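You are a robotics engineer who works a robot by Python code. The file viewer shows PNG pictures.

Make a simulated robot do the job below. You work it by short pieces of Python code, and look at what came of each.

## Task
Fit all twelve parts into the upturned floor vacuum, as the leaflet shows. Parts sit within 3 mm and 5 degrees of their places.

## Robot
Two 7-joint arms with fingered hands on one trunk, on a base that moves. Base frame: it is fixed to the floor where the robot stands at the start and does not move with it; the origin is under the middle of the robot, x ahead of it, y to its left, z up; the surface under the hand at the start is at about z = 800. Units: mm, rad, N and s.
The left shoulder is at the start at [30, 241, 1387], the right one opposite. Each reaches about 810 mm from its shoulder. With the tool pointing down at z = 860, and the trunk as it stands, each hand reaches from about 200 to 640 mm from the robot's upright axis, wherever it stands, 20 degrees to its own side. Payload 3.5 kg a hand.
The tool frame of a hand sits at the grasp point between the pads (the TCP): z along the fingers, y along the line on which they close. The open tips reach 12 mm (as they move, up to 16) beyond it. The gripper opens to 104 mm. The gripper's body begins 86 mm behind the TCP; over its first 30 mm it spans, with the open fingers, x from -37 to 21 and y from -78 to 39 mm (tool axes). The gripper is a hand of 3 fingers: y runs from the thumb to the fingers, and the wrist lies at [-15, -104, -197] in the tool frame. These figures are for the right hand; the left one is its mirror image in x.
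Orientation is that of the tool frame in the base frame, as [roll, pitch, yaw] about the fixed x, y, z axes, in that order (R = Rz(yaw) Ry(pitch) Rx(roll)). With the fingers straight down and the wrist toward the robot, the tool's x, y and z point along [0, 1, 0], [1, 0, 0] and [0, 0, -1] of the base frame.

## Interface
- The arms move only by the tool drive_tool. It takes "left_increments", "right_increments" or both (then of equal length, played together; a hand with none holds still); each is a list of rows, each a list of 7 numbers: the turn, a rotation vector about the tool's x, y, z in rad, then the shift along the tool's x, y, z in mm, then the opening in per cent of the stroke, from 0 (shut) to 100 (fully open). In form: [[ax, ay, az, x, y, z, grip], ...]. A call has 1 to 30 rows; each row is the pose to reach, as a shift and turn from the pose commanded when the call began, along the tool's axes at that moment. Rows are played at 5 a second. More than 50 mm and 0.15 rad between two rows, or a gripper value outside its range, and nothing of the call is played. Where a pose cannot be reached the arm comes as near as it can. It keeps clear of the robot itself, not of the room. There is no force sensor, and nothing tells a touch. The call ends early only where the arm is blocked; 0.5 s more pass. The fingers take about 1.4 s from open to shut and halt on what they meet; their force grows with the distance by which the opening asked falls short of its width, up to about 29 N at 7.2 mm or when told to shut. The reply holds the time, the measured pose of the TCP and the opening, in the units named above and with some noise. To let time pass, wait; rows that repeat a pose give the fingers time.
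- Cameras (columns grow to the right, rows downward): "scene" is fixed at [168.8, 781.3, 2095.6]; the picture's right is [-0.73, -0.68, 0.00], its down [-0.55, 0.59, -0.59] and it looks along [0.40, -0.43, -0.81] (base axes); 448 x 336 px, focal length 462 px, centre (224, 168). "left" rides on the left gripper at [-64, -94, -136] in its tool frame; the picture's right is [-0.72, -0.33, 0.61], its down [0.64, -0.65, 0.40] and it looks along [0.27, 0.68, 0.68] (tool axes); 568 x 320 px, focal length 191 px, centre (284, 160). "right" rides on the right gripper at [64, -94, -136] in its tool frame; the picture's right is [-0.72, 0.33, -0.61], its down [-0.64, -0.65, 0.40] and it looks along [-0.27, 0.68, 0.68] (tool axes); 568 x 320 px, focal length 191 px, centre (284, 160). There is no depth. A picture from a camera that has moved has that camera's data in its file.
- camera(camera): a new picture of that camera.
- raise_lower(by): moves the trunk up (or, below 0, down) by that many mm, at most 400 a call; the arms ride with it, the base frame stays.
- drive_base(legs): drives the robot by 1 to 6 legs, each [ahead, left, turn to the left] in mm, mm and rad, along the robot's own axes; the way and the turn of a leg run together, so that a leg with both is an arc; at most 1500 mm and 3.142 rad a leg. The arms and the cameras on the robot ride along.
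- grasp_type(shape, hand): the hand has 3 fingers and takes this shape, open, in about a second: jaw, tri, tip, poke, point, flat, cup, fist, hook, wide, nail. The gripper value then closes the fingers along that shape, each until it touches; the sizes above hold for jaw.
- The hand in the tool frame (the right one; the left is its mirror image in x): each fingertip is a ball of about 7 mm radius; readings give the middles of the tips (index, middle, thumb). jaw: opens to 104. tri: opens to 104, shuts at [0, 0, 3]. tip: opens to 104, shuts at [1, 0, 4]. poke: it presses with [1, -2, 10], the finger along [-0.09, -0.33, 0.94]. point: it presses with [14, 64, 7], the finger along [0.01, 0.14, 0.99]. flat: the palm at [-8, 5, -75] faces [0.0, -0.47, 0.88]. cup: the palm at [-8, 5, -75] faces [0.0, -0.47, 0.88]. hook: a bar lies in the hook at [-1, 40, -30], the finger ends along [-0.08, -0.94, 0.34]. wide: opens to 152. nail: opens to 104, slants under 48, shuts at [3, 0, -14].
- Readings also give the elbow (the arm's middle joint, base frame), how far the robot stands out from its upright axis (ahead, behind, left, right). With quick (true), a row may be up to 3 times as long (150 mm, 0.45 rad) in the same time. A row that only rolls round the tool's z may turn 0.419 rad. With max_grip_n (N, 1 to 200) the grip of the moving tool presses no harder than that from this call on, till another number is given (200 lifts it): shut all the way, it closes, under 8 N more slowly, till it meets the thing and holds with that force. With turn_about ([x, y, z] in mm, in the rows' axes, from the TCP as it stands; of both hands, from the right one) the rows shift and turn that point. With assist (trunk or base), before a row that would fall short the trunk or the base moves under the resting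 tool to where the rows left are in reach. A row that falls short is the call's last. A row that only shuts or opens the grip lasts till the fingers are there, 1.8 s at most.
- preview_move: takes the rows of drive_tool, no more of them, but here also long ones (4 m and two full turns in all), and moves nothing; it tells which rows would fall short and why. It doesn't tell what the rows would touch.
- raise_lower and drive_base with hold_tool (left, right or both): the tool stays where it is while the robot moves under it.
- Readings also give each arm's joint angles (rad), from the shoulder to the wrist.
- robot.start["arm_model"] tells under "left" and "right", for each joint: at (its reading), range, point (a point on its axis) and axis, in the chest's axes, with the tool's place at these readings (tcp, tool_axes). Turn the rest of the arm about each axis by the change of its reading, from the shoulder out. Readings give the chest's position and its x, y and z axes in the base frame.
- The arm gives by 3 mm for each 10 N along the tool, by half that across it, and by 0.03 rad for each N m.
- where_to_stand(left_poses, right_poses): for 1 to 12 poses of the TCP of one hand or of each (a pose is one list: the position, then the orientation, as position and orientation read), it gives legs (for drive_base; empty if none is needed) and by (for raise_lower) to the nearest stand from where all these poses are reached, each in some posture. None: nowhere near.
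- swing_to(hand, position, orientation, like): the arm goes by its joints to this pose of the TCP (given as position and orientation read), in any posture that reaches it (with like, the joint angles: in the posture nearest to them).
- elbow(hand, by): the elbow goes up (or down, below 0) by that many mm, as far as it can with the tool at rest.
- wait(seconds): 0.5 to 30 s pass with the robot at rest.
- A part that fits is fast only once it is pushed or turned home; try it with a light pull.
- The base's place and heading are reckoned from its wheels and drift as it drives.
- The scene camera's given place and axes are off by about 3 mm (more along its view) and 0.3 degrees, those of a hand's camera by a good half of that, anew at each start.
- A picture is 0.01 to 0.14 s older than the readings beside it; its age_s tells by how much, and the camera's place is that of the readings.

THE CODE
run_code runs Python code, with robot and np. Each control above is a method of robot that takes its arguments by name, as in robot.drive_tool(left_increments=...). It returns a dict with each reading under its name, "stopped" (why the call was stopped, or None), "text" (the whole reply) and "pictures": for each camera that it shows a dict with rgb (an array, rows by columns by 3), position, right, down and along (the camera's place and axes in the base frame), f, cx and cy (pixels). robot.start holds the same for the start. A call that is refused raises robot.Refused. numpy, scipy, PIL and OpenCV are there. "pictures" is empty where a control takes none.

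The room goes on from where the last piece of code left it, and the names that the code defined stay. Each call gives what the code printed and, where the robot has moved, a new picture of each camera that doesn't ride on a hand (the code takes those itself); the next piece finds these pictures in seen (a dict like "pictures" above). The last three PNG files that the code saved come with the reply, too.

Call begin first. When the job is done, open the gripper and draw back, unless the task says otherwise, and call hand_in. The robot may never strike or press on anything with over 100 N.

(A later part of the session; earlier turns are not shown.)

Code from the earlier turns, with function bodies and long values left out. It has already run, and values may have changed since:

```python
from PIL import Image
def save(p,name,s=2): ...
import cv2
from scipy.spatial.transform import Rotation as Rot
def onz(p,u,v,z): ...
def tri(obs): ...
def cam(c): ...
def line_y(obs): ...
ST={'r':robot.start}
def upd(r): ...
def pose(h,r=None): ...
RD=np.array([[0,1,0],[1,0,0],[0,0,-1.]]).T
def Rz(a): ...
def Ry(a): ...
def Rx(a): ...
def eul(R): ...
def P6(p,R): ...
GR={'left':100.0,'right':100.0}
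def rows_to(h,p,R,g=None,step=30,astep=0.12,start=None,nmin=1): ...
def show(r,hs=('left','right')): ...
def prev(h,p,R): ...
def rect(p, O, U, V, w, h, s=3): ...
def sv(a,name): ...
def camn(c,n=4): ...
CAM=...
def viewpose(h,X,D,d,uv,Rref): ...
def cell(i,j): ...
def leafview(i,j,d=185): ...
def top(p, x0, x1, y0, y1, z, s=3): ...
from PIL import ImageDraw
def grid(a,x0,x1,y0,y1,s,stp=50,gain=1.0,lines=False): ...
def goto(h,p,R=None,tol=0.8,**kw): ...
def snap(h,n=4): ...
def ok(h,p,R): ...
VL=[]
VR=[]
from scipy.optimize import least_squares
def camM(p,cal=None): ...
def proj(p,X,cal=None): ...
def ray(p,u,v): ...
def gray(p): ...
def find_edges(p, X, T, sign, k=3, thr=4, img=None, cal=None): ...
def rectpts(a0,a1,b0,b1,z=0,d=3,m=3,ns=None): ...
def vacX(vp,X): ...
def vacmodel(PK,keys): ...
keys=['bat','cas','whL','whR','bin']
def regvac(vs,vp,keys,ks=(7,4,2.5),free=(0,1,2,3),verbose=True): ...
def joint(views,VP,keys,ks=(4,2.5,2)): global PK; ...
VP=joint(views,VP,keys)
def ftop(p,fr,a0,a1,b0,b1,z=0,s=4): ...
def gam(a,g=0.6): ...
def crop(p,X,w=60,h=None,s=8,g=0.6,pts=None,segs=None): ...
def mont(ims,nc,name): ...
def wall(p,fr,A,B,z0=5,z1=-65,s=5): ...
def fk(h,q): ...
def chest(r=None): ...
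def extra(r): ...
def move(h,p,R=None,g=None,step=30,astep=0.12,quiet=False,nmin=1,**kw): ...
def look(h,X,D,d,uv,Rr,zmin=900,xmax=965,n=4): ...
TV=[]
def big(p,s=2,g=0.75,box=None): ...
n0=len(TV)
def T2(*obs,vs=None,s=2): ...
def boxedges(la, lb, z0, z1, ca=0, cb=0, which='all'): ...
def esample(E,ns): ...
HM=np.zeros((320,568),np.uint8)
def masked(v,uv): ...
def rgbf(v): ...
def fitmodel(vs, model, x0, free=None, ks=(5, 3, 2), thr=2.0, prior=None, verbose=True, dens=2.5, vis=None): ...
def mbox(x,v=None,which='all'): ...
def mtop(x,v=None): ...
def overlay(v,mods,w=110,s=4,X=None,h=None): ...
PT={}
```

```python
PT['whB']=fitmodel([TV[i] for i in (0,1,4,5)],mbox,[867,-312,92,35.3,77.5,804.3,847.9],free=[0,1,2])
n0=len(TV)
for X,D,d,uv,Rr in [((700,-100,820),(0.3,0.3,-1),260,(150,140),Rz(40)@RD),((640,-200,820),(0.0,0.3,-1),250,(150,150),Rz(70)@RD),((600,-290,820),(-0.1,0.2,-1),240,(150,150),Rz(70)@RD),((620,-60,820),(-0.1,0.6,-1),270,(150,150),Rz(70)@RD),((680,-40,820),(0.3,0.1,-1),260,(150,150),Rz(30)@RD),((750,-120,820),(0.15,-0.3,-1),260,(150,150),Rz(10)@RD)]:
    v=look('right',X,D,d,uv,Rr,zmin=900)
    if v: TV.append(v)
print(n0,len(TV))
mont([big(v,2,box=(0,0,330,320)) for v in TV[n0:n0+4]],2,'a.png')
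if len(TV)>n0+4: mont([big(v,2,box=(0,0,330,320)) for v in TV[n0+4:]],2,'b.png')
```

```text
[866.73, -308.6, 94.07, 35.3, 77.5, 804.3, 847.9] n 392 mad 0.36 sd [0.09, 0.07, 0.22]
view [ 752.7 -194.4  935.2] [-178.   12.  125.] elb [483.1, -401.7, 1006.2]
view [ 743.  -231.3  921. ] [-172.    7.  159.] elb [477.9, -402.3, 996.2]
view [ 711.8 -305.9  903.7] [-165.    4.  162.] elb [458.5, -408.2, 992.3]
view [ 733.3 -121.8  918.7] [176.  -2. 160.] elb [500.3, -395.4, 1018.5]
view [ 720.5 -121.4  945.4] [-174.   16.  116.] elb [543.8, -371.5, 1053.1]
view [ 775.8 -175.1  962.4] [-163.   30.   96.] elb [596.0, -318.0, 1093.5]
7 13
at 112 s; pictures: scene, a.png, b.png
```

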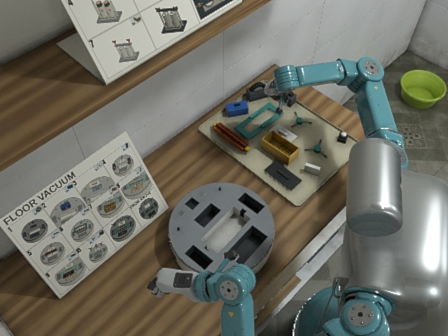

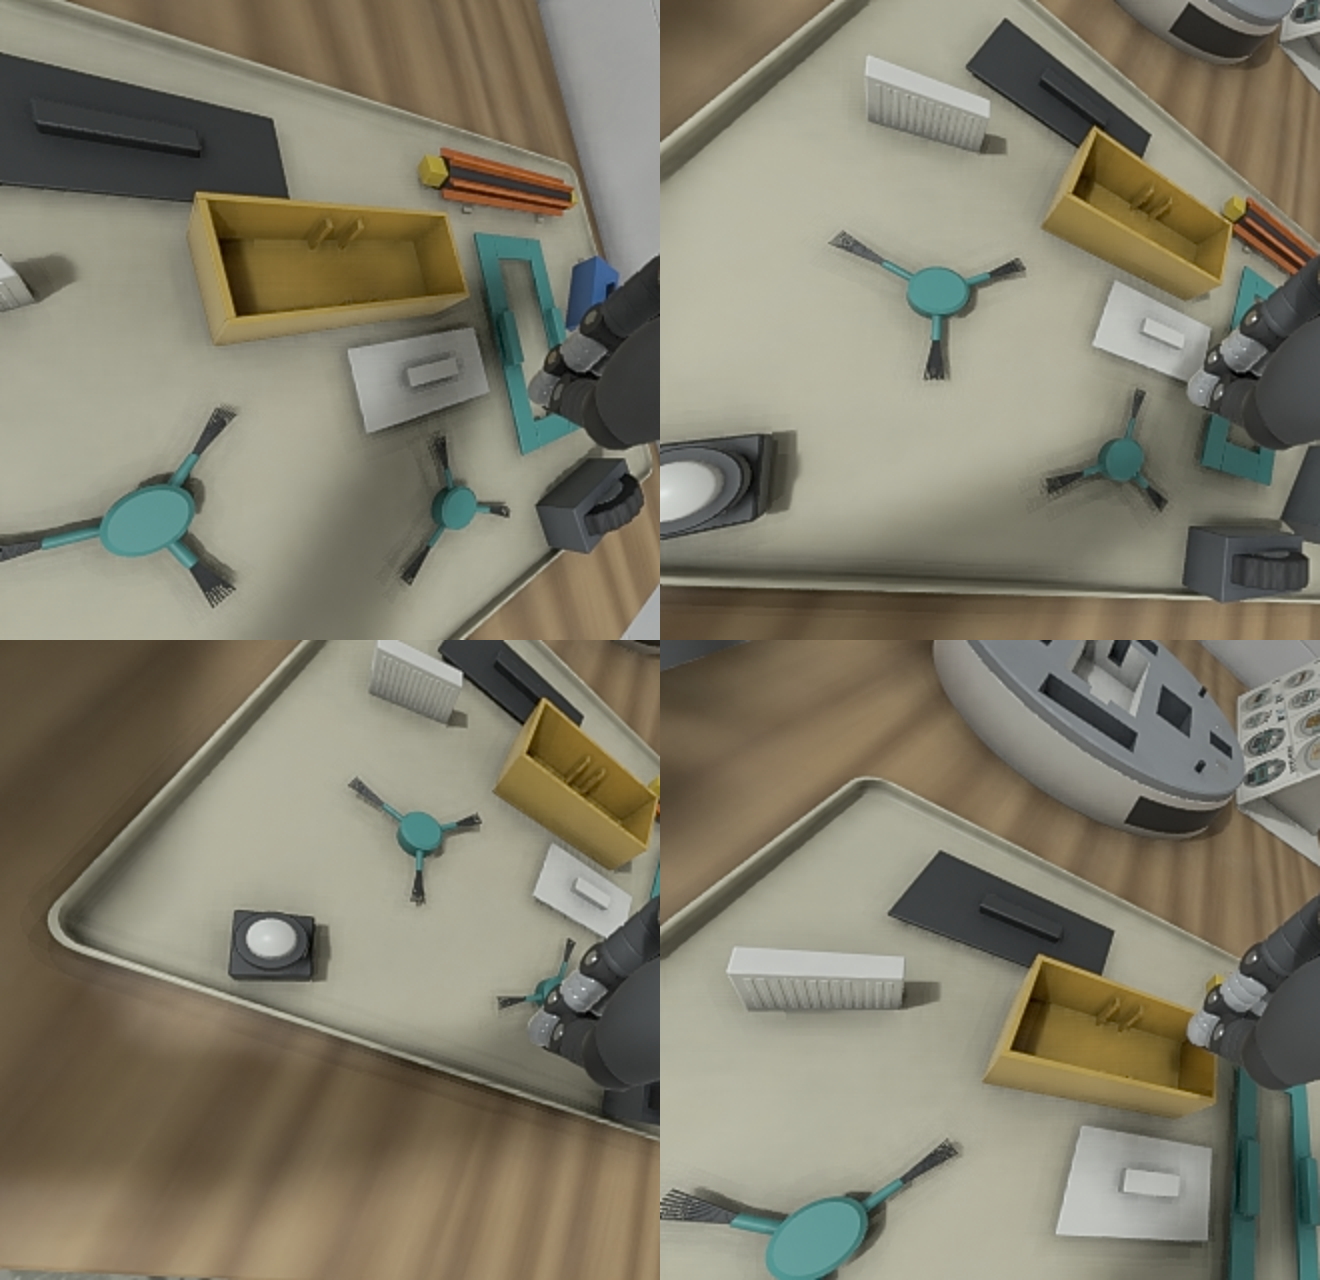

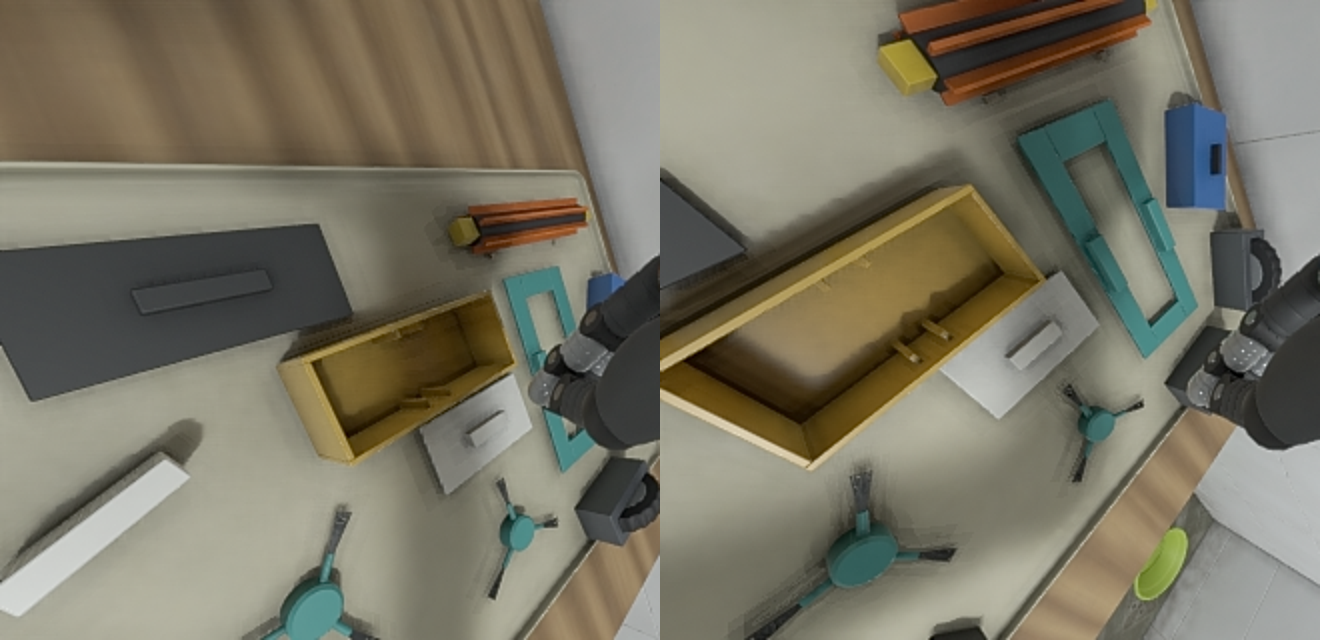

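```python
print('bin');T2((7,197,193),(8,435,127),(10,378,314),(9,542,58));T2((7,224,318),(8,400,203),(10,337,411));T2((7,453,214),(8,573,225),(11,490,291),(12,310,184));T2((7,468,292),(8,563,286),(11,515,368),(12,385,283))
print('lid');T2((10,280,211),(8,345,19));T2((10,228,274),(8,306,67),(11,30,400));T2((10,454,291),(8,491,134),(11,319,225),(7,274,119));T2((10,322,255),(8,381,70),(11,131,290),(7,31,99));T2((10,404,287),(11,268,270),(7,196,131))
print('filt');T2((10,74,308),(8,208,58),(9,376,0));T2((10,245,318),(8,331,101),(9,464,32),(11,166,455));T2((10,243,339),(8,328,118),(9,460,47),(11,190,477));T2((10,88,370),(8,207,121),(9,369,54))
print('cover');T2((7,348,348),(8,453,283),(10,421,487),(11,417,431));T2((7,367,433),(8,433,346),(10,396,594),(11,447,493),(12,338,416));T2((7,490,393),(10,546,602),(11,533,425),(12,439,323))
print('brush');T2((7,147,520),(8,278,291),(9,419,191),(11,312,607),(12,202,555));T2((7,458,508),(8,461,459),(11,518,532),(12,436,424),(6,450,403))
print('cas');T2((9,270,296),(8,15,488))
```

```text
bin
[660.6 -68.8 849.3] 1.3
[ 661.9 -121.2  831.7] 1.8
[783.8 -69.9 851.6] 2.6
[ 781.7 -127.9  852.3] 2.0
lid
[586.9   4.6 811.2] 0.7
[583.9 -51.5 809.4] 3.2
[707.8   1.3 811.5] 1.0
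[620.1 -18.1 815.2] 1.8
[670.3 -21.4 820.6] 0.4
filt
[ 557.7 -104.1  831.4] 3.8
[607.7 -89.1 839.2] 2.4
[ 610.7 -100.7  838.7] 1.8
[ 563.1 -116.9  800.6] 1.4
cover
[ 717.7 -143.6  807.7] 1.6
[ 717.7 -194.6  808.8] 0.7
[ 810.6 -196.5  808.1] 0.6
brush
[ 628.  -197.2  811. ] 1.9
[ 757.9 -260.4  811.8] 1.5
cas
[ 590.9 -298.2  825.6] 1.5
at 112 s; pictures: none, as the robot has not moved
```

```python
PT['bin']=fitmodel([TV[i] for i in (6,7,8,9,10,11,12)],mbox,[722,-98.5,89,58,122,804.3,852],free=[0,1,2,3,4,6],ks=(4,2,1.5))
PT['lid']=fitmodel([TV[i] for i in (7,8,10,11)],mtop,[646,-24,88.5,58,122,808,811],free=[0,1,2,3,4,6])
PT['lidh']=fitmodel([TV[i] for i in (7,8,10,11)],mtop,[646,-24,88.5,10,50,811,820],free=[0,1,3,4,6],ks=(3,2))
PT['filt']=fitmodel([TV[i] for i in (8,9,10,11)],mbox,[584.5,-103,107,11,52,804.3,838],free=[0,1,2,3,4,6])
PT['cov']=fitmodel([TV[i] for i in (3,4,6,7,8,10,11,12)],mtop,[764,-170,89,51,92,807,810],free=[0,1,2,3,4,6])
PT['covh']=fitmodel([TV[i] for i in (3,4,6,7,8,10,11,12)],mtop,[764,-170,89,11,36,810,819],free=[0,1,3,4,6],ks=(3,2))
PT['fr']=fitmodel([TV[i] for i in (0,1,2,3,4,5,6,12)],mtop,[867,-161,-3.6,77,187,809,812],free=[0,1,2,3,4,6])
PT['fri']=fitmodel([TV[i] for i in (0,1,2,3,4,5,6,12)],mtop,[867,-161,-3.6,40,142,809,812],free=[0,1,2,3,4,6])
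mont([overlay(TV[i],[(mbox,PT['bin'])],w=146,s=3) for i in (7,8,10)]+[overlay(TV[i],[(mtop,PT['lid']),(mtop,PT['lidh'])],w=146,s=3) for i in (8,10,11)]+[overlay(TV[i],[(mbox,PT['filt'])]) for i in (8,10,11)],3,'a.png')
mont([overlay(TV[i],[(mtop,PT['cov']),(mtop,PT['covh'])]) for i in (6,7,10)]+[overlay(TV[i],[(mtop,PT['fr']),(mtop,PT['fri'])],w=220,s=2) for i in (2,4,6)],3,'b.png')
```

```text
[721.58, -99.43, 88.47, 56.07, 118.56, 804.3, 851.89] n 1100 mad 0.61 sd [0.08, 0.05, 0.07, 0.09, 0.16, 0.12]
[646.81, -25.59, 88.23, 59.92, 121.47, 808.0, 810.46] n 433 mad 0.17 sd [0.08, 0.12, 0.1, 0.11, 0.19, 0.18]
[645.49, -25.37, 88.5, 11.03, 48.51, 811.0, 819.93] n 177 mad 0.24 sd [0.21, 0.2, 0.16, 0.42, 0.32]
[585.87, -103.72, 110.08, 11.99, 52.17, 804.3, 839.35] n 290 mad 0.28 sd [0.1, 0.07, 0.22, 0.1, 0.21, 0.12]
[762.64, -169.29, 89.45, 51.84, 92.24, 807.0, 811.41] n 701 mad 0.23 sd [0.08, 0.04, 0.11, 0.1, 0.14, 0.12]
[762.67, -169.55, 89.0, 11.38, 35.62, 810.0, 820.0] n 222 mad 0.16 sd [0.15, 0.07, 0.13, 0.27, 0.15]
[867.2, -160.62, -3.66, 77.6, 187.56, 809.0, 812.87] n 1142 mad 0.28 sd [0.04, 0.04, 0.04, 0.08, 0.09, 0.09]
[866.79, -160.61, -3.61, 39.93, 143.68, 809.0, 813.25] n 799 mad 0.3 sd [0.05, 0.06, 0.06, 0.07, 0.12, 0.13]
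at 112 s; pictures: a.png, b.png
```

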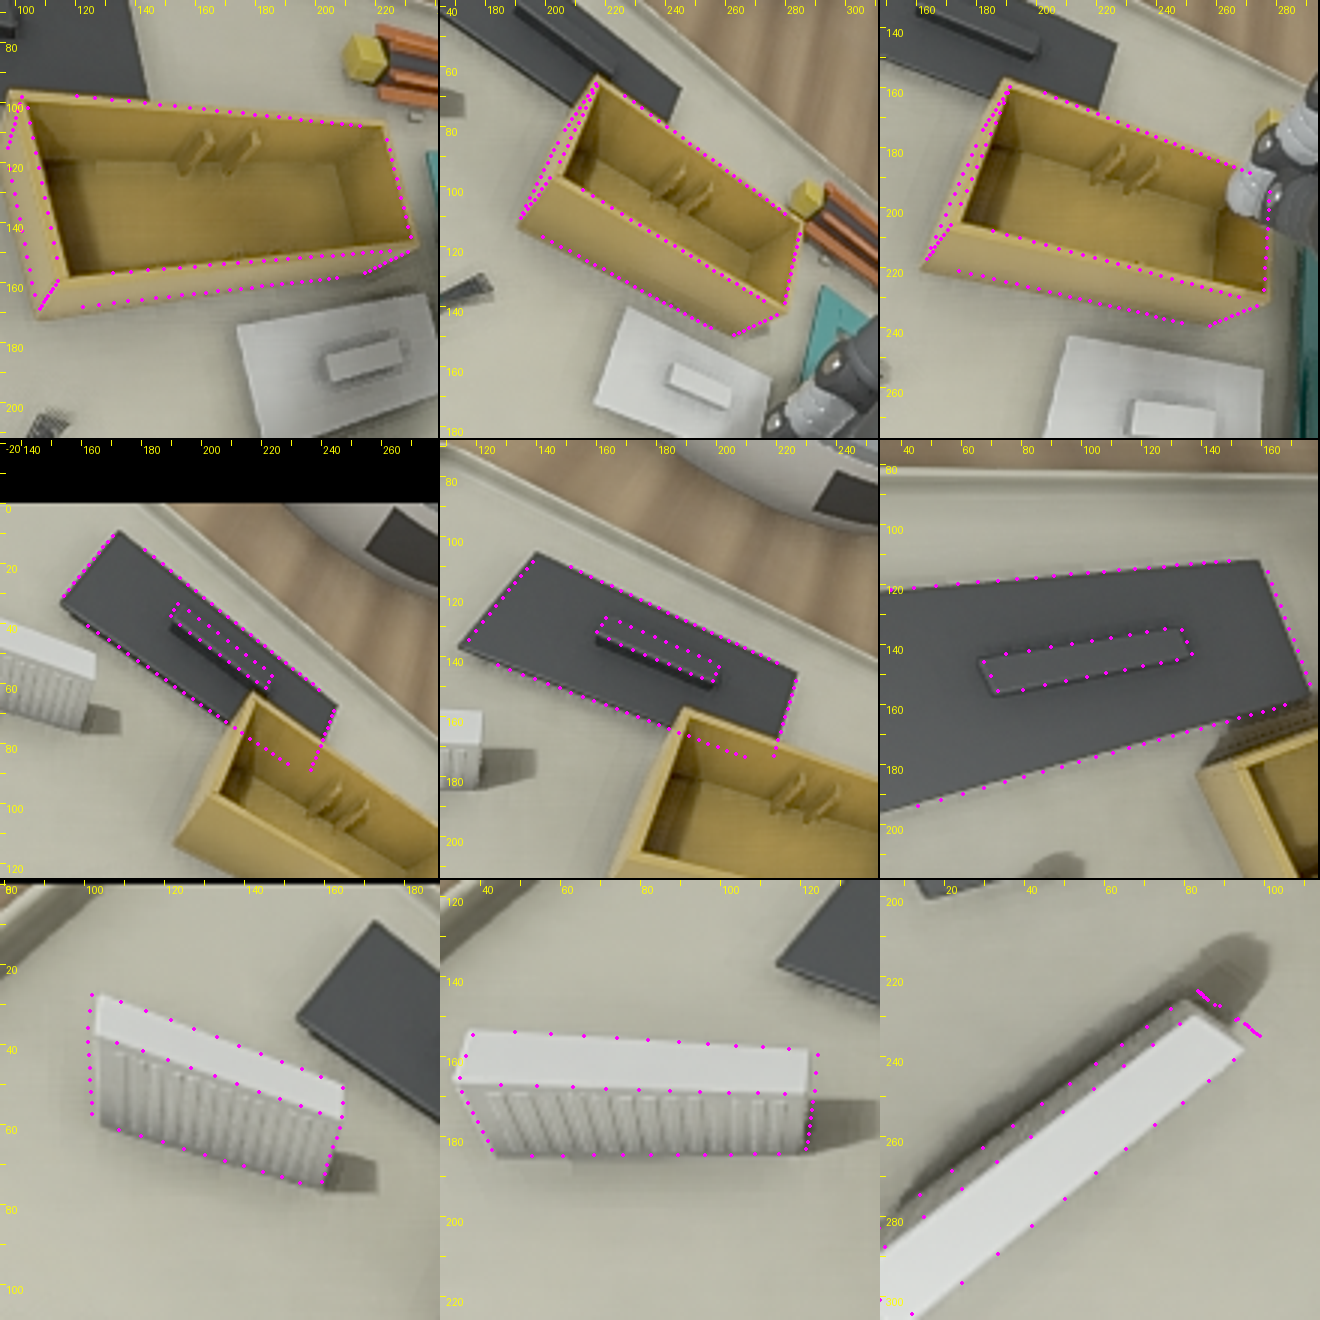

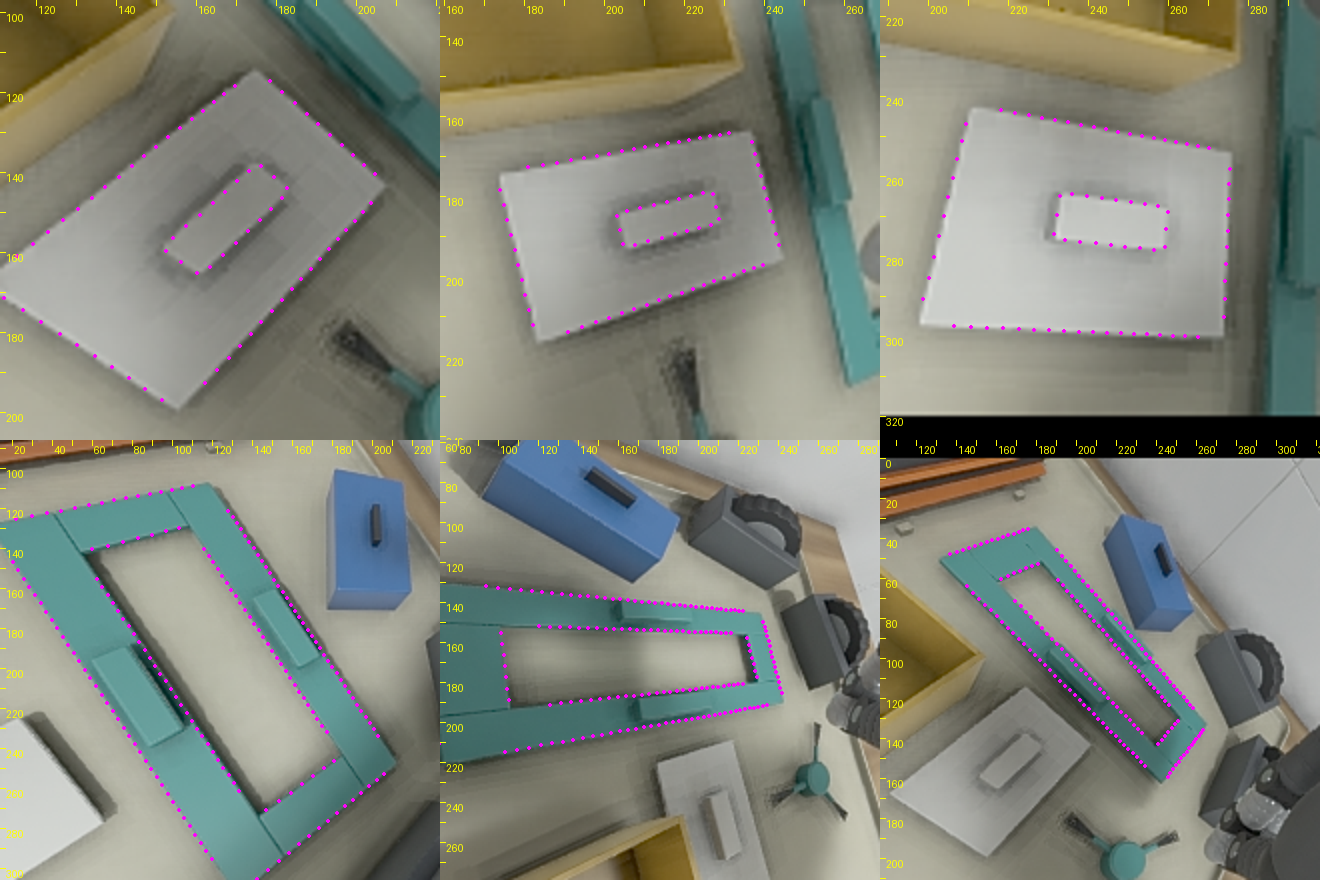

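```python
move('right',(760,0,990),Rz(20)@RD,quiet=True)
VR2=[]
for D,d,uv,Rr in [((0.25,0.5,-1),280,(138,150),Rz(20)@RD),((0.0,0.6,-1),270,(148,150),Rz(45)@RD),((-0.1,0.2,-1),270,(128,170),Rz(70)@RD),((0.2,0.1,-1),270,(138,160),Rz(30)@RD)]:
    v=look('right',(640,285,872),D,d,uv,Rr,zmin=930)
    if v: VR2.append(v)
VP0=VP.copy()
for v in VR2: regvac([v],VP0,keys,ks=(9,5,3,2))
VP=regvac(VR2,VP0,keys,ks=(9,5,3,2))
show(ST['r'])
```

```text
view [685.5 149.1 975.4] [-180.   -5.  112.] elb [649.6, -195.2, 1141.3]
view [735.8 185.6 959.7] [-180.   -8.  138.] elb [659.0, -190.2, 1100.3]
view [760.  277.5 991.9] [-172.    4.  161.] elb [655.7, -50.8, 1125.4]
view [ 699.1  208.3 1007.4] [-172.   14.  118.] elb [633.2, -75.2, 1188.5]
vac [642.28, 284.78, 871.66, 2.52] n 243 mad 0.04
vac [640.87, 284.72, 870.18, 2.65] n 251 mad 0.08
vac [639.43, 285.51, 870.85, 2.62] n 217 mad 0.05
vac [641.61, 285.18, 871.11, 2.58] n 237 mad 0.05
vac [641.42, 284.99, 871.37, 2.62] n 912 mad 0.37
left [ 558.8  578.2 1038.8] [155.3   0.2 126. ] open 0.1 elb [246.0, 594.9, 974.4] q [1.42, 0.86, -0.47, 2.14, 0.67, -1.78, 0.79]
right [ 700.1  210.3 1007.6] [-172.5   13.5  117.7] open 0.0 elb [632.5, -72.8, 1189.0] q [2.4, 0.33, -1.68, 1.62, 1.52, -1.65, 1.14]
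t 121.2 stopped None base [155.9, 44.3, 0.454] chest [251.0, 88.2, 1044.7] pitch 16.9 out [623.0, 240.0, 538.0, 373.0] trav [-136.0, 618.0]
at 121 s; pictures: scene
```

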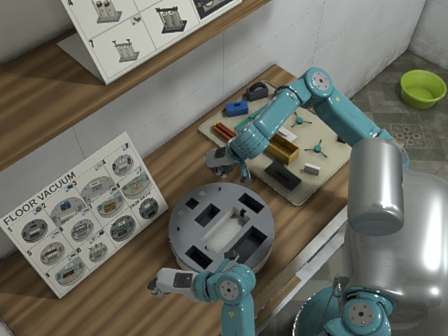

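```python
np.set_printoptions(precision=2,suppress=True,linewidth=160)
ps=[cam('right') for i in range(8)]
print(np.array([p['position'] for p in ps]).std(0), np.array([p['along'] for p in ps]).std(0)*1000)
P=[]
for i in range(6):
    r=upd(robot.wait(seconds=0.5)); p=cam('right'); tp,tR=pose('right')
    P.append(np.r_[tp,np.array(r['right_orientation'])*1000,p['position'],tR.T@(p['position']-tp),tR.T@p['along']*1000]); 
print(np.array(P))
for D,Rr in [((0.1,-1,-0.45),Rz(-50)@Ry(-30)@RD),((0.0,-1,-0.3),Rz(-50)@Ry(-40)@RD),((0.3,-1,-0.5),Rz(-40)@Ry(-30)@RD)]:
    p,R=viewpose('left',(690,283,910),D,240,(440,130),Rr); print(p,np.degrees(eul(R)),'wrist',p+R@[15,-104,-197],'cam',p+R@CAM['left']['pos'],prev('left',p,R)[:200])
```

```text
[0. 0. 0.] [0. 0. 0.]
[[  700.2    210.2   1007.6  -3010.     236.    2054.     589.9    261.5   1137.3     63.67   -92.71  -137.73  -267.37   684.31   678.42]
 [  700.2    210.2   1007.6  -3010.     236.    2054.     589.9    261.4   1137.3     63.58   -92.75  -137.71  -267.28   684.36   678.39]
 [  700.2    210.2   1007.6  -3010.     236.    2054.     589.9    261.4   1137.3     63.58   -92.75  -137.71  -267.31   684.34   678.3 ]
 [  700.2    210.2   1007.6  -3010.     236.    2054.     589.9    261.4   1137.3     63.58   -92.75  -137.71  -267.31   684.34   678.3 ]
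 [  700.2    210.2   1007.6  -3010.     236.    2054.     589.9    261.4   1137.3     63.58   -92.75  -137.71  -267.31   684.34   678.3 ]
 [  700.2    210.2   1007.6  -3010.     236.    2054.     589.9    261.4   1137.3     63.58   -92.75  -137.71  -267.31   684.34   678.3 ]]
[795.82 394.93 945.63] [143.69   8.15  30.66] wrist [ 718.22  581.97 1039.67] cam [ 668.2   500.96 1008.08] left hand would fall short: row 12 (row 12: the arm is stretched; short by 23.0 mm and 0.122 rad; the last pose is in reach with the trunk moved by -100.0 mm; with assist the robot looks for a place f
[806.73 385.84 938.2 ] [135.67   8.56  22.73] wrist [ 747.85  591.08 1003.45] cam [690.   512.88 978.96] left hand would fall short: row 12, 13 (row 12: the arm is stretched; short by 17.0 mm and 0.087 rad; no clear posture reaches the last pose from here; it does with the base 200.0 mm ahead and 0.0 to 
[772.96 411.85 948.87] [144.89   7.23  41.66] wrist [ 661.75  578.44 1047.52] cam [ 627.8   490.33 1013.66] every row is in reach
left fingertips at the last pose, as now bent (base frame): [[771.0, 403.0, 948.0], [780.0, 416.0, 945.0], [773.0, 411.0, 948.0]]
at 124 s; pictures: scene
```

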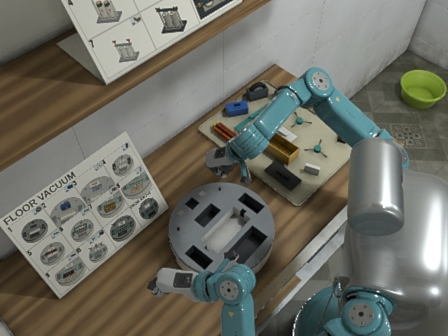

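```python
MOUNT={}
for h,vs in (('right',VR+TV+VR2),('left',VL)):
    A=[];Rs=[]
    for v in vs:
        o,C=camM(v,np.zeros(6)); A.append(v['tR'].T@(o-v['tp'])); Rs.append(v['tR'].T@C)
    Rm=Rot.from_matrix(np.array(Rs)).mean()
    dr=np.array([(Rm.inv()*Rot.from_matrix(R)).as_rotvec() for R in Rs])*1000
    print(h,np.mean(A,0),np.std(A,0),dr.std(0)); print(Rm.as_matrix().T.round(3).tolist())
    MOUNT[h]=(np.mean(A,0),Rm.as_matrix())
    if h=='right': print(np.c_[np.array(A)-np.mean(A,0),dr][-8:])
```

```text
right [  63.56  -93.14 -137.33] [1.22 0.97 0.73] [1.18 1.35 1.27]
[[-0.719, 0.327, -0.614], [-0.641, -0.653, 0.404], [-0.269, 0.684, 0.679]]
[[-1.64 -0.78  0.6  -0.2   0.57  0.11]
 [-0.73 -1.44  0.23  0.51  0.8  -2.22]
 [ 1.16 -1.44 -0.98 -1.67 -1.31 -0.16]
 [ 0.64  0.67 -0.46  0.33 -0.8   2.02]
 [-1.55  1.42 -0.89  0.1   0.   -0.2 ]
 [-0.55 -0.68  1.5  -0.22  1.77 -2.59]
 [ 2.31 -0.67 -0.19  1.6  -0.37 -0.86]
 [ 0.07  0.29 -0.38  1.29 -0.33  1.16]]
left [ -64.74  -94.29 -135.62] [0.81 0.68 0.86] [1.24 0.79 1.03]
[[-0.719, -0.327, 0.614], [0.641, -0.652, 0.404], [0.268, 0.684, 0.679]]
at 124 s; pictures: none, as the robot has not moved
```

```python
def blend(v,w):
    q=dict(v); o,C=camM(v,np.zeros(6)); m,Rm=MOUNT[v['hand']]
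    o2=v['tp']+v['tR']@m; C2=v['tR']@Rm
    q['position']=o*(1-w)+o2*w
    Cn=Rot.from_rotvec(Rot.from_matrix(C2@C.T).as_rotvec()*w).as_matrix()@C
    q['right'],q['down'],q['along']=Cn.T; return q
for w in (0,0.25,0.5,0.75,1):
    out=[]
    for vs,vp in ((VL,VP0),(VR,VP0),(VR2,VP)):
        A=np.array([regvac([blend(v,w)],vp,keys,ks=(4,2),verbose=False) for v in vs]); out.append(A.std(0))
    print(w,out)
```

```text
0 [array([0.24, 0.55, 0.45, 0.02]), array([0.39, 0.58, 0.58, 0.05]), array([1.06, 0.32, 0.53, 0.05])]
0.25 [array([0.19, 0.46, 0.37, 0.02]), array([0.3 , 0.52, 0.5 , 0.04]), array([0.68, 0.19, 0.31, 0.04])]
0.5 [array([0.38, 0.44, 0.4 , 0.03]), array([0.31, 0.54, 0.45, 0.04]), array([0.34, 0.24, 0.2 , 0.04])]
0.75 [array([0.62, 0.49, 0.51, 0.04]), array([0.41, 0.64, 0.45, 0.04]), array([0.32, 0.4 , 0.35, 0.03])]
1 [array([0.86, 0.6 , 0.67, 0.05]), array([0.55, 0.78, 0.5 , 0.05]), array([0.64, 0.59, 0.58, 0.03])]
at 124 s; pictures: none, as the robot has not moved
```

```python
VL=[blend(v,0.45) for v in VL];VR=[blend(v,0.45) for v in VR];VR2=[blend(v,0.45) for v in VR2];TV=[blend(v,0.45) for v in TV]
def snap(h,n=3,w=True):
    if w: upd(robot.wait(seconds=0.5))
    r=ST['r']
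    p=camn(h,n); p['hand']=h; p['tp'],p['tR']=pose(h); p['base']=r['robot x, y, heading']; p['open']=r[h+'_opening']; p['tips']=np.array(r[h+'_fingertips'])
    return blend(p,0.45)
VP0=joint(VL+VR,VP0,keys,ks=(2,))
VP=regvac(VR2,VP,keys,ks=(3,2))
move('right',(690,270,990),Rz(10)@RD)
p,R=viewpose('left',(680,283,905),(0.25,-1,-0.45),250,(440,130),Rz(-40)@Ry(-30)@RD); print(p)
if ok('left',p,R):
    move('left',p+[0,20,50],R); move('left',p,R)
goto('right',(690,283,920),Rz(10)@RD,quiet=False)
Lo=snap('left'); save(Lo,'left.png')
```

```text
2 [641.23, 283.28, 872.77, 2.37] mad 0.063 {'left': array([-2.94, -1.01,  0.85, -2.25, -1.28,  1.14]), 'right': array([-1.91,  1.09, -1.01,  1.23, -0.81, -0.75])}
{'bat': [35.3, 76.7, -39.9, 39.9], 'cas': [103.4, 136.5, -16.8, 16.9], 'whL': [-57.8, 21.7, 101.1, 138.9], 'whR': [-57.8, 21.7, -138.9, -101.1], 'bin': [-128.8, -69.1, -62.0, 62.0], 'well': [-51.5, 15.9, -76.0, 76.0]}
[[ 0.1 -0.  -0.7  0.2  0.4  0.1]
 [-0.5  0.2  0.  -0.4 -0.5  0.1]
 [ 0.   0.4  0.2 -0.6 -0.1  0.4]
 [-0.1 -0.2 -0.1  0.5  0.  -0.1]
 [ 0.1 -0.3  0.1  0.1  0.1 -0.5]
 [-0.3  0.1  0.  -0.5 -0.2  0.2]
 [ 0.3 -0.   0.1 -0.   0.4 -0.1]
 [-0.  -0.1 -0.2  0.4 -0.3  0.2]
 [ 0.2  0.4 -0.3 -0.2 -0.  -1.6]
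 [-0.1 -0.3  0.9  0.4  0.1  0.3]]
vac [640.67, 285.14, 872.45, 2.6] n 947 mad 0.2
right at [689.  269.4 988.5] err [-1.  -0.6 -1.5] ang [-0.2 -0.   0.1] open 0.0 elb [626.3, -41.6, 1177.6] q [2.38, 0.22, -1.71, 1.62, 1.43, -1.58, 1.63]
[765.92 418.85 942.27]
left at [765.  438.7 991.7] err [-0.92 -0.15 -0.57] ang [-0.1 -0.1 -0.1] open 0.1 elb [420.2, 470.9, 1058.0] q [1.85, 0.14, -0.4, 0.23, 1.68, -1.49, -1.18]
left at [765.7 416.3 946.2] err [-0.22 -2.55  3.93] ang [ 0.2 -0.   0. ] open 0.1 elb [412.6, 480.2, 983.3] q [1.61, 0.18, -0.4, 0.62, 1.67, -1.41, -1.04]
right at [690.9 282.4 920.8] err [ 0.9 -0.6  0.8] ang [-0.1  0.1  0.3] open 0.0 elb [635.5, -25.7, 1152.1] q [2.29, 0.19, -1.8, 1.65, 1.33, -1.49, 1.73]
at 133 s; pictures: scene, left.png
```

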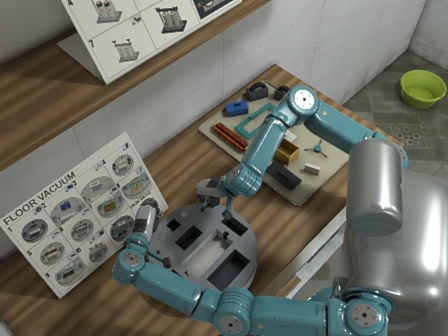

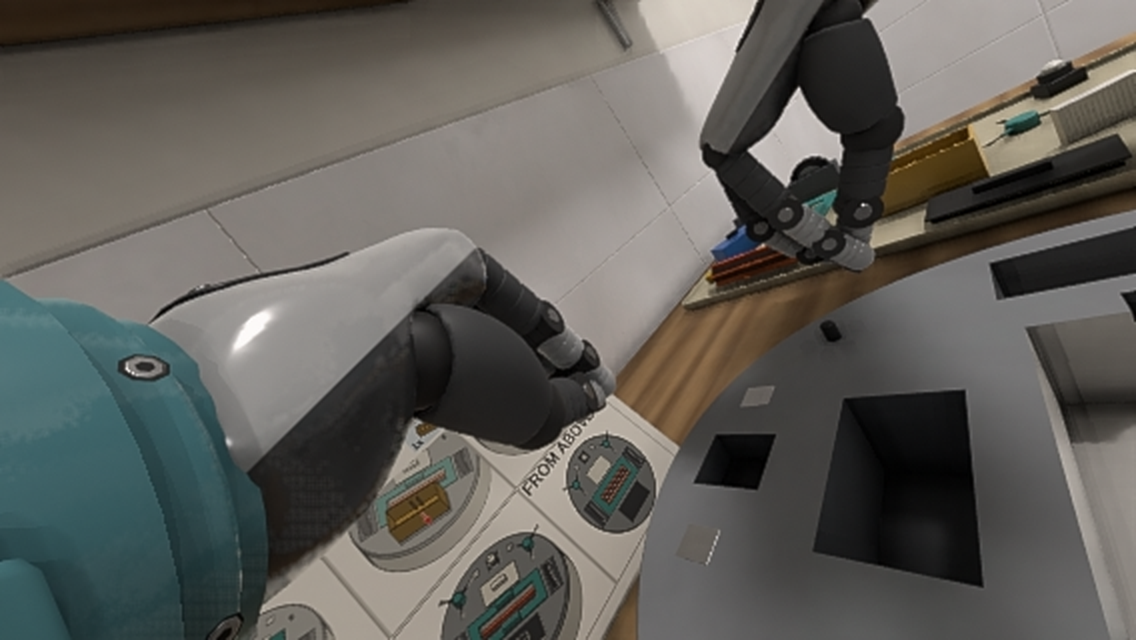

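```python
def grip(h,g,n=2,**kw):
    GR[h]=float(g); r=upd(robot.drive_tool(**{h+'_increments':[[0,0,0,0,0,0,float(g)]]*n},**kw))
    if extra(r) or r['stopped']: print('!!',extra(r),r['stopped'])
    return r
def profile(v,h='right',s=4,xo=0):
    tp,tR=pose(h); a=gam(rect(v,tp+tR@[xo,60,-70],tR@[0,-1,0],tR@[0,0,1],110,100,s),0.6)
    im=Image.fromarray(a.astype(np.uint8));d=ImageDraw.Draw(im)
    for y in range(-40,61,10):
        for z in range(-60,30,10):
            u,w=(60-y)*s,(z+70)*s; d.ellipse([u-1,w-1,u+1,w+1],fill=(255,0,255) if y and z else (0,255,0))
    d.text((3,3),ST['r'][h+'_shape']+' %.1f'%ST['r'][h+'_opening'],fill=(255,255,0))
    return np.array(im)
goto('right',(690,290,935),Rz(14)@RD)
ims=[]
for sh in ('jaw','tip','nail'):
    r=upd(robot.grasp_type(shape=sh,hand='right'))
    for g in (35,13,6):
        r=grip('right',g); v=snap('left'); ims.append(profile(v)); print(sh,g,ST['r']['right_opening'],ST['r']['right_fingertips'])
mont(ims,3,'a.png')
```

```text
jaw 35 37.0 [[5.7, 25.5, 4.3], [-11.6, 25.3, 3.5], [0.6, -25.7, 2.9]]
jaw 13 12.8 [[5.7, 14.2, 4.4], [-10.9, 12.5, 4.2], [-0.4, -14.3, 2.8]]
jaw 6 5.1 [[6.2, 9.8, 4.0], [-10.0, 9.5, 4.8], [-0.3, -9.9, 2.7]]
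tip 35 34.5 [[0.1, 25.0, 4.3], [-9.3, -3.7, -46.5], [0.1, -25.8, 2.8]]
tip 13 15.7 [[1.2, 14.3, 3.8], [-9.3, -3.7, -46.5], [0.2, -15.4, 3.0]]
tip 6 6.0 [[1.4, 10.6, 4.2], [-9.3, -3.7, -46.5], [-0.4, -11.0, 3.3]]
nail 35 36.6 [[1.4, 25.5, -14.1], [-9.3, -3.7, -46.5], [1.3, -25.1, -14.6]]
nail 13 13.9 [[2.1, 13.7, -14.7], [-9.3, -3.7, -46.5], [2.9, -13.6, -14.6]]
nail 6 6.6 [[3.3, 10.0, -14.1], [-9.3, -3.7, -46.5], [2.3, -10.8, -16.2]]
at 156 s; pictures: scene, a.png
```

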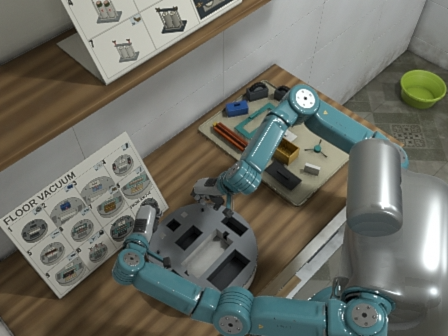

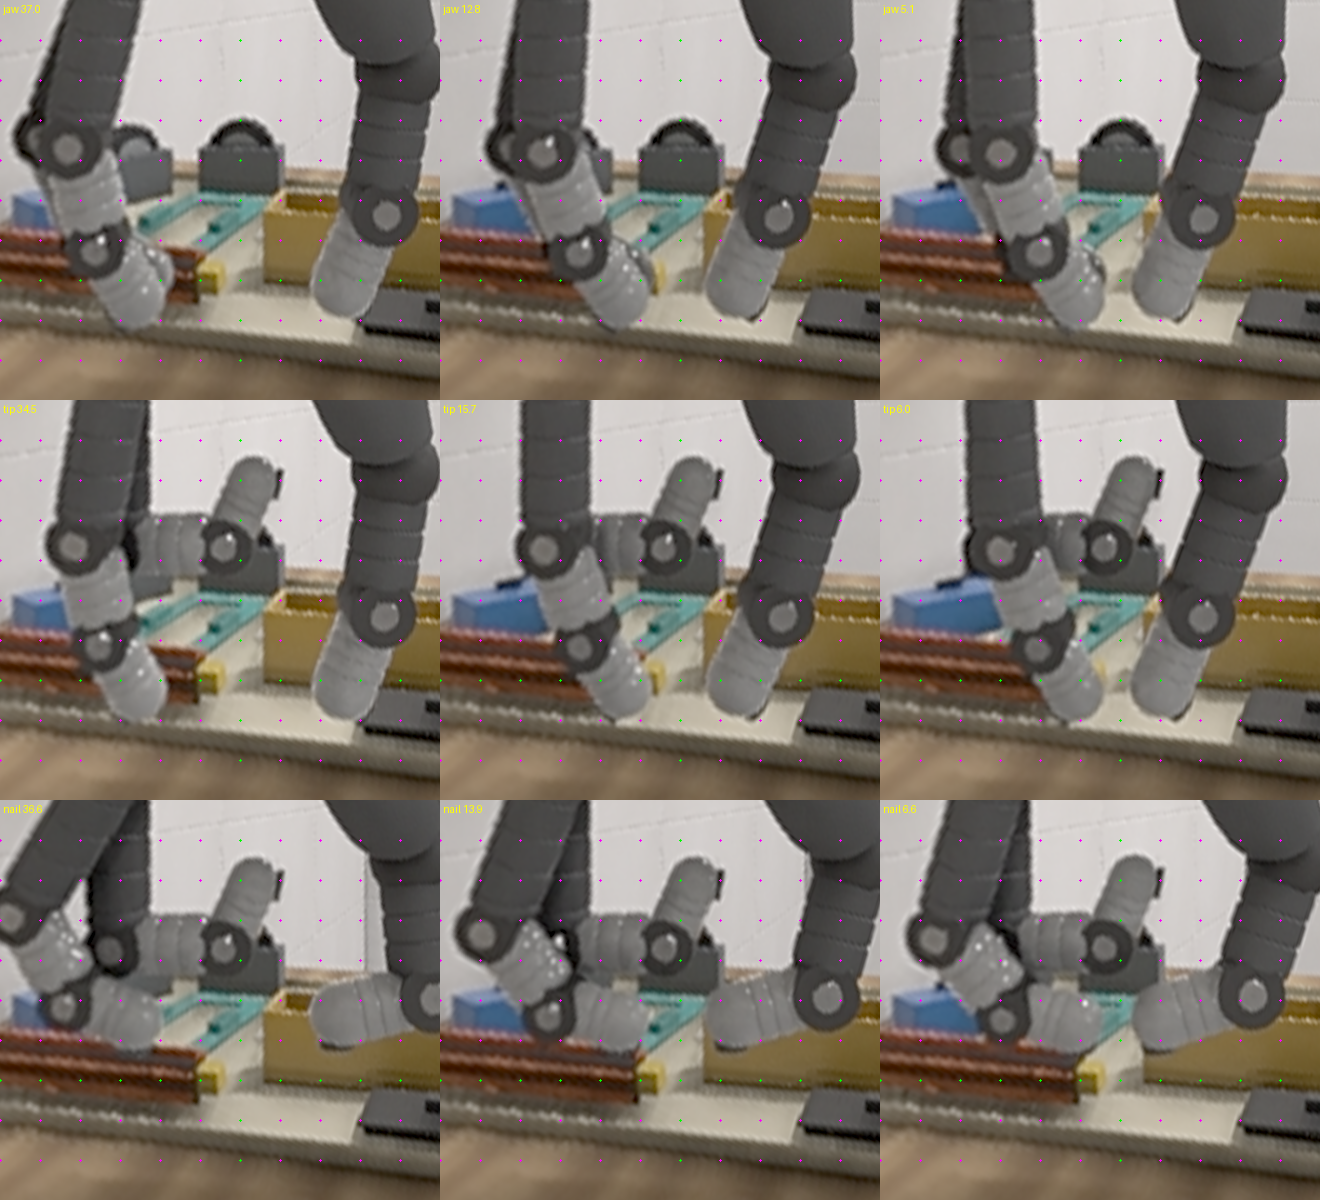

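```python
r=upd(robot.grasp_type(shape='jaw',hand='right')); grip('right',22)
PT['bat']=fitmodel([TV[i] for i in (0,2,3,4,5,6)],mbox,PT['bat'],ks=(2,1.5))
PT['tab']=fitmodel([TV[i] for i in (0,2,4,5)],mtop,[960.5,-138.2,PT['bat'][2],5,24,838,847],free=[0,1,3,4,6],ks=(1.5,1.2))
PT['whA']=fitmodel([TV[i] for i in (0,1,2,4,5,6)],mbox,PT['whA'],ks=(2,1.5))
PT['whB']=fitmodel([TV[i] for i in (0,1,4,5)],mbox,PT['whB'],ks=(2,1.5))
def rel(h,d=(0,0,0),rot=(0,0,0),g=None,n=None,about=None,step=8,**kw):
    # world-frame shift d (mm) and rotation vector rot (deg) about the point 'about' (world), from the commanded pose
    p,R=pose(h); Rr=Rot.from_rotvec(np.radians(rot)); d=np.array(d,float)
    if about is not None: d=d+(Rr.apply(p-about)-(p-about))
    dp=R.T@d; rv=R.T@Rr.as_rotvec()
    if g is not None: GR[h]=float(g)
    n=n or max(1,int(np.ceil(max(np.linalg.norm(dp)/step,np.linalg.norm(rv)/0.08))))
    r=upd(robot.drive_tool(**{h+'_increments':[list(map(float,np.r_[rv*k/n,dp*k/n,GR[h]])) for k in range(1,n+1)]},**kw))
    if extra(r) or r['stopped']: print('!!',extra(r),r['stopped'])
    return r
move('right',(720,200,980),Rz(10)@RD,quiet=True)
b=PT['bat'];Rb=Rz(b[2])@RD
pg=np.array([b[0],b[1],b[6]+10.5])+Rb@[2.2,0,0]
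move('right',(900,-100,950),Rb); goto('right',pg+[0,0,30],Rb,quiet=False)
v=snap('right'); 
x=fitmodel([v],mbox,b,free=[0,1,2],ks=(3,2))
mont([big(v,2),overlay(v,[(mbox,x)],w=140,s=4)],1,'a.png')
```

```text
[960.65, -138.25, -32.97, 40.56, 78.28, 804.93, 839.2] n 980 mad 0.22 sd [0.07, 0.04, 0.08, 0.09, 0.09, 0.13, 0.1]
[959.77, -137.84, -32.97, 6.12, 23.85, 838.0, 849.65] n 92 mad 0.31 sd [0.24, 0.16, 0.19, 0.37, 0.44]
[958.56, -252.95, -26.09, 35.41, 77.7, 804.8, 848.53] n 759 mad 0.28 sd [0.14, 0.09, 0.18, 0.26, 0.11, 0.21, 0.18]
[867.25, -310.38, 94.68, 36.1, 77.98, 802.94, 846.78] n 400 mad 0.18 sd [0.09, 0.17, 0.16, 0.18, 0.2, 0.36, 0.26]
right at [900.8 -97.4 948.1] err [ 0.8  2.6 -1.9] ang [-0.2  0.2 -0. ] open 22.6 elb [631.0, -266.4, 1117.1] q [2.39, 1.02, -1.94, 1.58, 1.19, -1.62, 1.51]
right at [ 962.7 -137.7  880. ] err [ 0.85 -1.3   0.3 ] ang [-0.4 -0.3 -0. ] open 22.6 elb [639.3, -256.9, 1089.7] q [2.23, 1.0, -2.0, 1.32, 1.14, -1.36, 1.4]
[960.49, -138.14, -32.73, 40.56, 78.28, 804.93, 839.2] n 146 mad 0.14 sd [0.07, 0.09, 0.18]
at 166 s; pictures: scene, a.png
```

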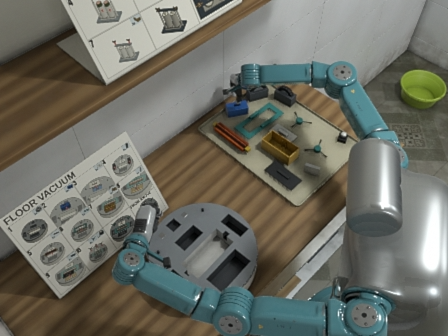

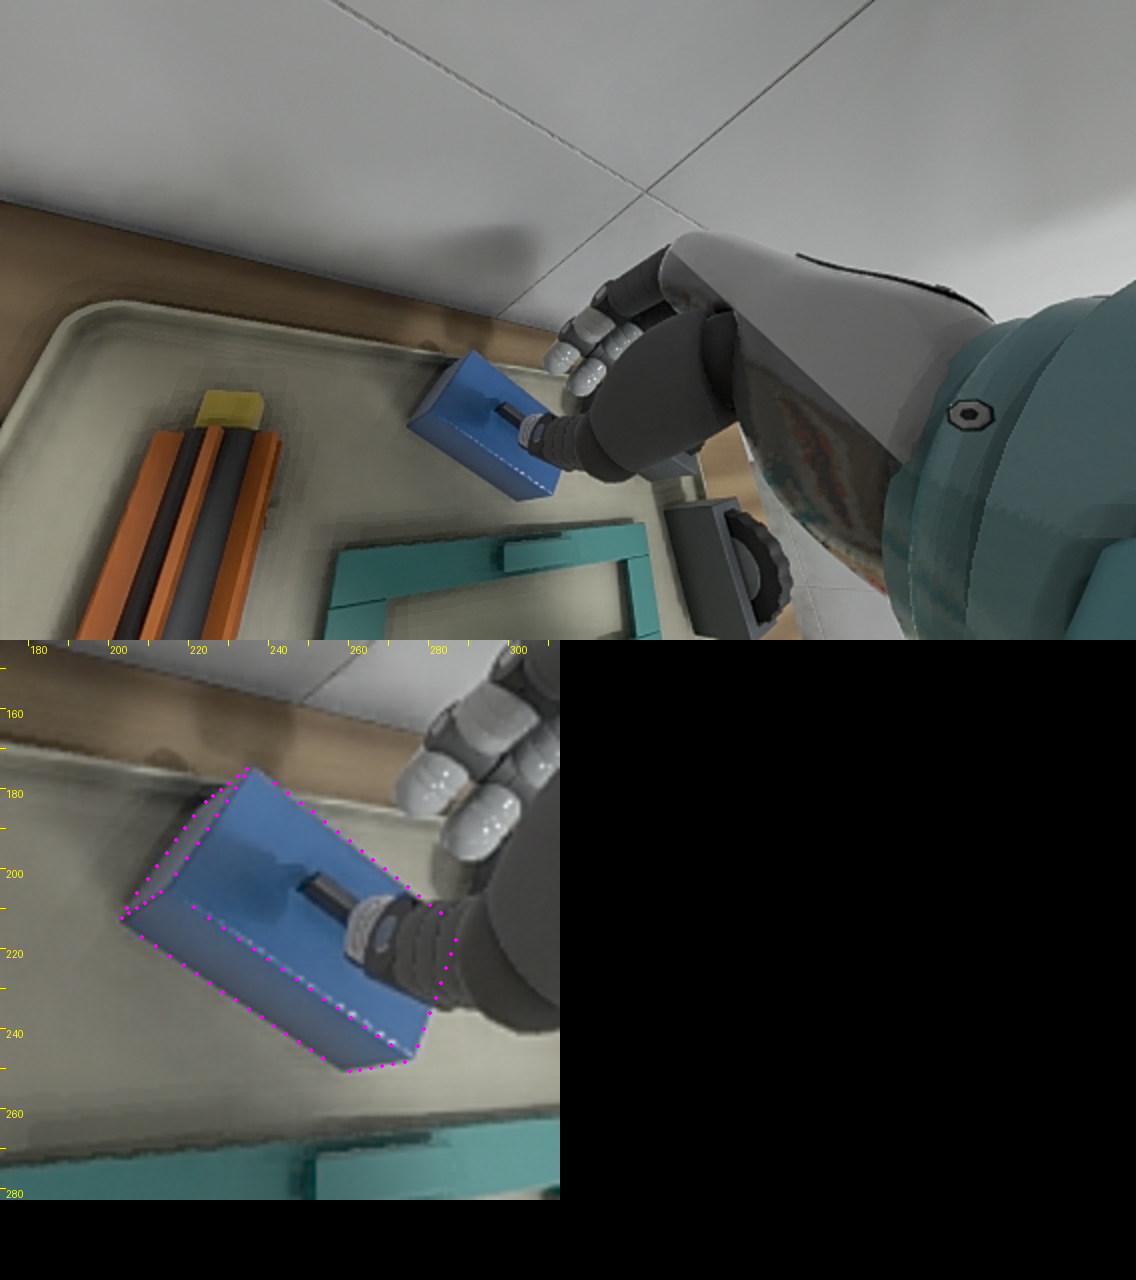

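```python
def here(h='right',v=None):
    # best estimate of the tool pose: blend of tool reading and camera reading
    v=v or snap(h,1,w=False); o,C=camM(v,np.zeros(6)); m,Rm=MOUNT[h]; R=C@Rm.T; return o-R@m,R
def fine(h,p,R,tol=0.5,it=2):
    for i in range(it):
        pp,RR=here(h); rv=np.degrees(Rot.from_matrix(R@RR.T).as_rotvec())
        if np.linalg.norm(p-pp)<tol and np.linalg.norm(rv)<0.25: break
        rel(h,p-pp,rv)
    pp,RR=here(h); print('fine err',pp-p,np.degrees(Rot.from_matrix(RR@R.T).as_rotvec()))
grip('right',17)
fine('right',pg+[0,0,12],Rb)
rel('right',(0,0,pg[2]+0.3-here()[0][2]),step=4); print(here()[0]-pg,ST['r']['right_fingertips'])
v1=snap('right')
r=grip('right',0,max_grip_n=18); print(r['right_opening'],r['right_fingertips'],here()[0]-pg)
v2=snap('right')
mont([overlay(v,[(mbox,b)],w=130,s=5) for v in (v1,v2)],2,'a.png')
```

```text
fine err [-0.51 -0.02 -0.46] [-0.03  0.12 -0.04]
[1.45 2.16 2.59] [[5.8, 15.9, 4.7], [-11.2, 15.8, 3.1], [0.3, -16.9, 2.2]]
0.9 [[5.4, 6.6, 4.9], [-10.9, 7.3, 3.7], [-0.3, -9.9, 3.1]] [0.76 1.77 2.54]
at 172 s; pictures: scene, a.png
```

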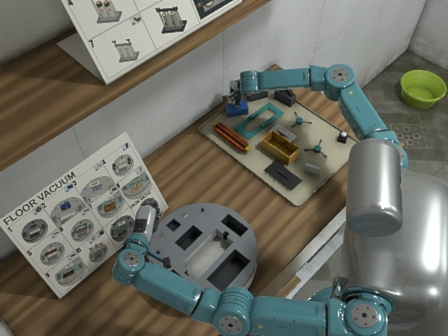

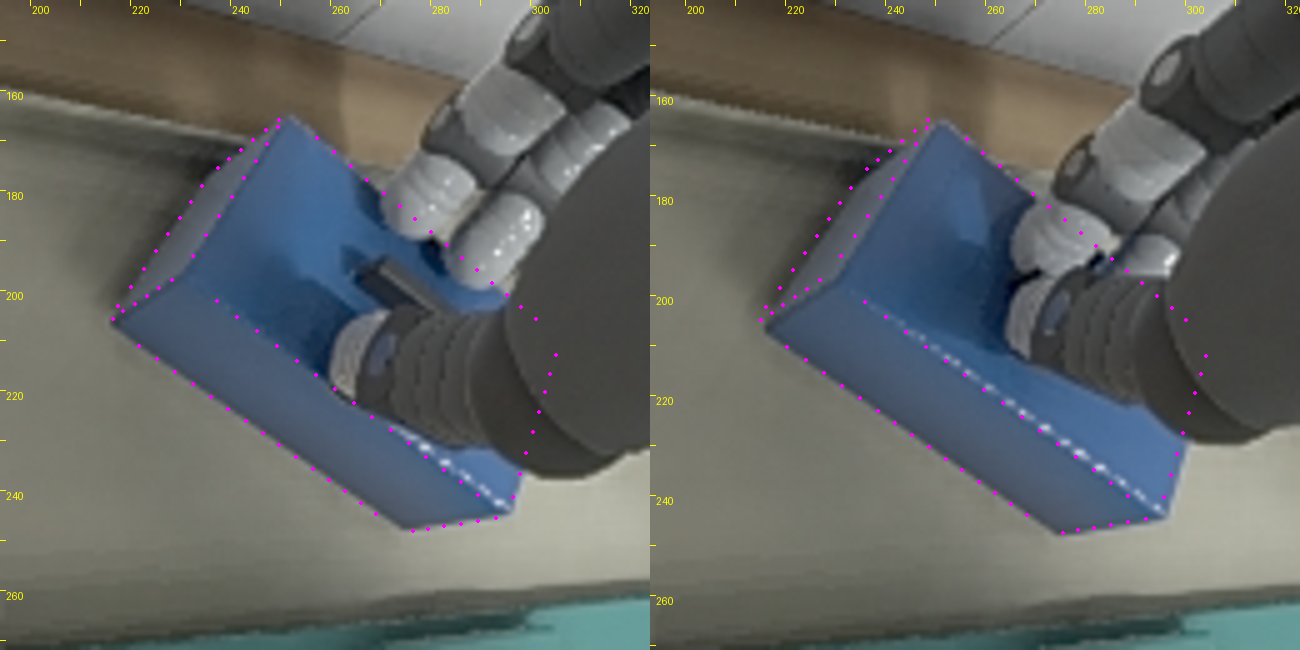

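```python
def Rx6(x): return Rz(x[5])@Ry(x[4])@Rx(x[3])
def m6(E):
    return lambda x,v=None:(E,Rx6(x),np.array(x[:3],float))
def T2x(t,R): return np.r_[t,Rot.from_matrix(R).as_euler('xyz',degrees=True)]
def inhand(x,v):
    tp,tR=here(v['hand'],v); return tR.T@(x[:3]-tp),tR.T@Rx6(x)
def fromhand(G,v=None,h='right'):
    tp,tR=here(v['hand'] if v else h,v); return T2x(tp+tR@G[0],tR@G[1])
Eb=boxedges(40.4,78.2,0,34.2)
xb=np.array([b[0],b[1],b[5],0,0,b[2]])
xb=fitmodel([v2],m6(Eb),xb,free=[0,1,5],ks=(3,2))
G=inhand(xb,v2); print(G[0])
rel('right',(0,0,10),step=3); v3=snap('right'); print(here()[0]-pg,ST['r']['right_opening'],ST['r']['right_fingertips'])
x3=fromhand(G,v3); print(x3)
mont([overlay(v3,[(m6(Eb),x3)],w=130,s=5)],2,'a.png')
x3=fitmodel([v3],m6(Eb),x3,ks=(3,2))
```

```text
[960.01, -139.44, 804.93, 0.0, 0.0, -32.86] n 145 mad 0.2 sd [0.07, 0.1, 0.19]
[-4.81 -0.02 47.13]
[ 0.12  1.6  10.95] 0.0 [[2.2, 5.4, 4.1], [-10.8, 5.6, 2.9], [-0.7, -7.3, 2.3]]
[ 959.3  -138.81  813.52   -0.13    0.12  -32.84]
[956.75, -140.17, 813.66, -0.91, 1.55, -34.9] n 148 mad 0.09 sd [0.12, 0.21, 0.44, 0.25, 0.26, 0.18]
at 174 s; pictures: scene, a.png
```

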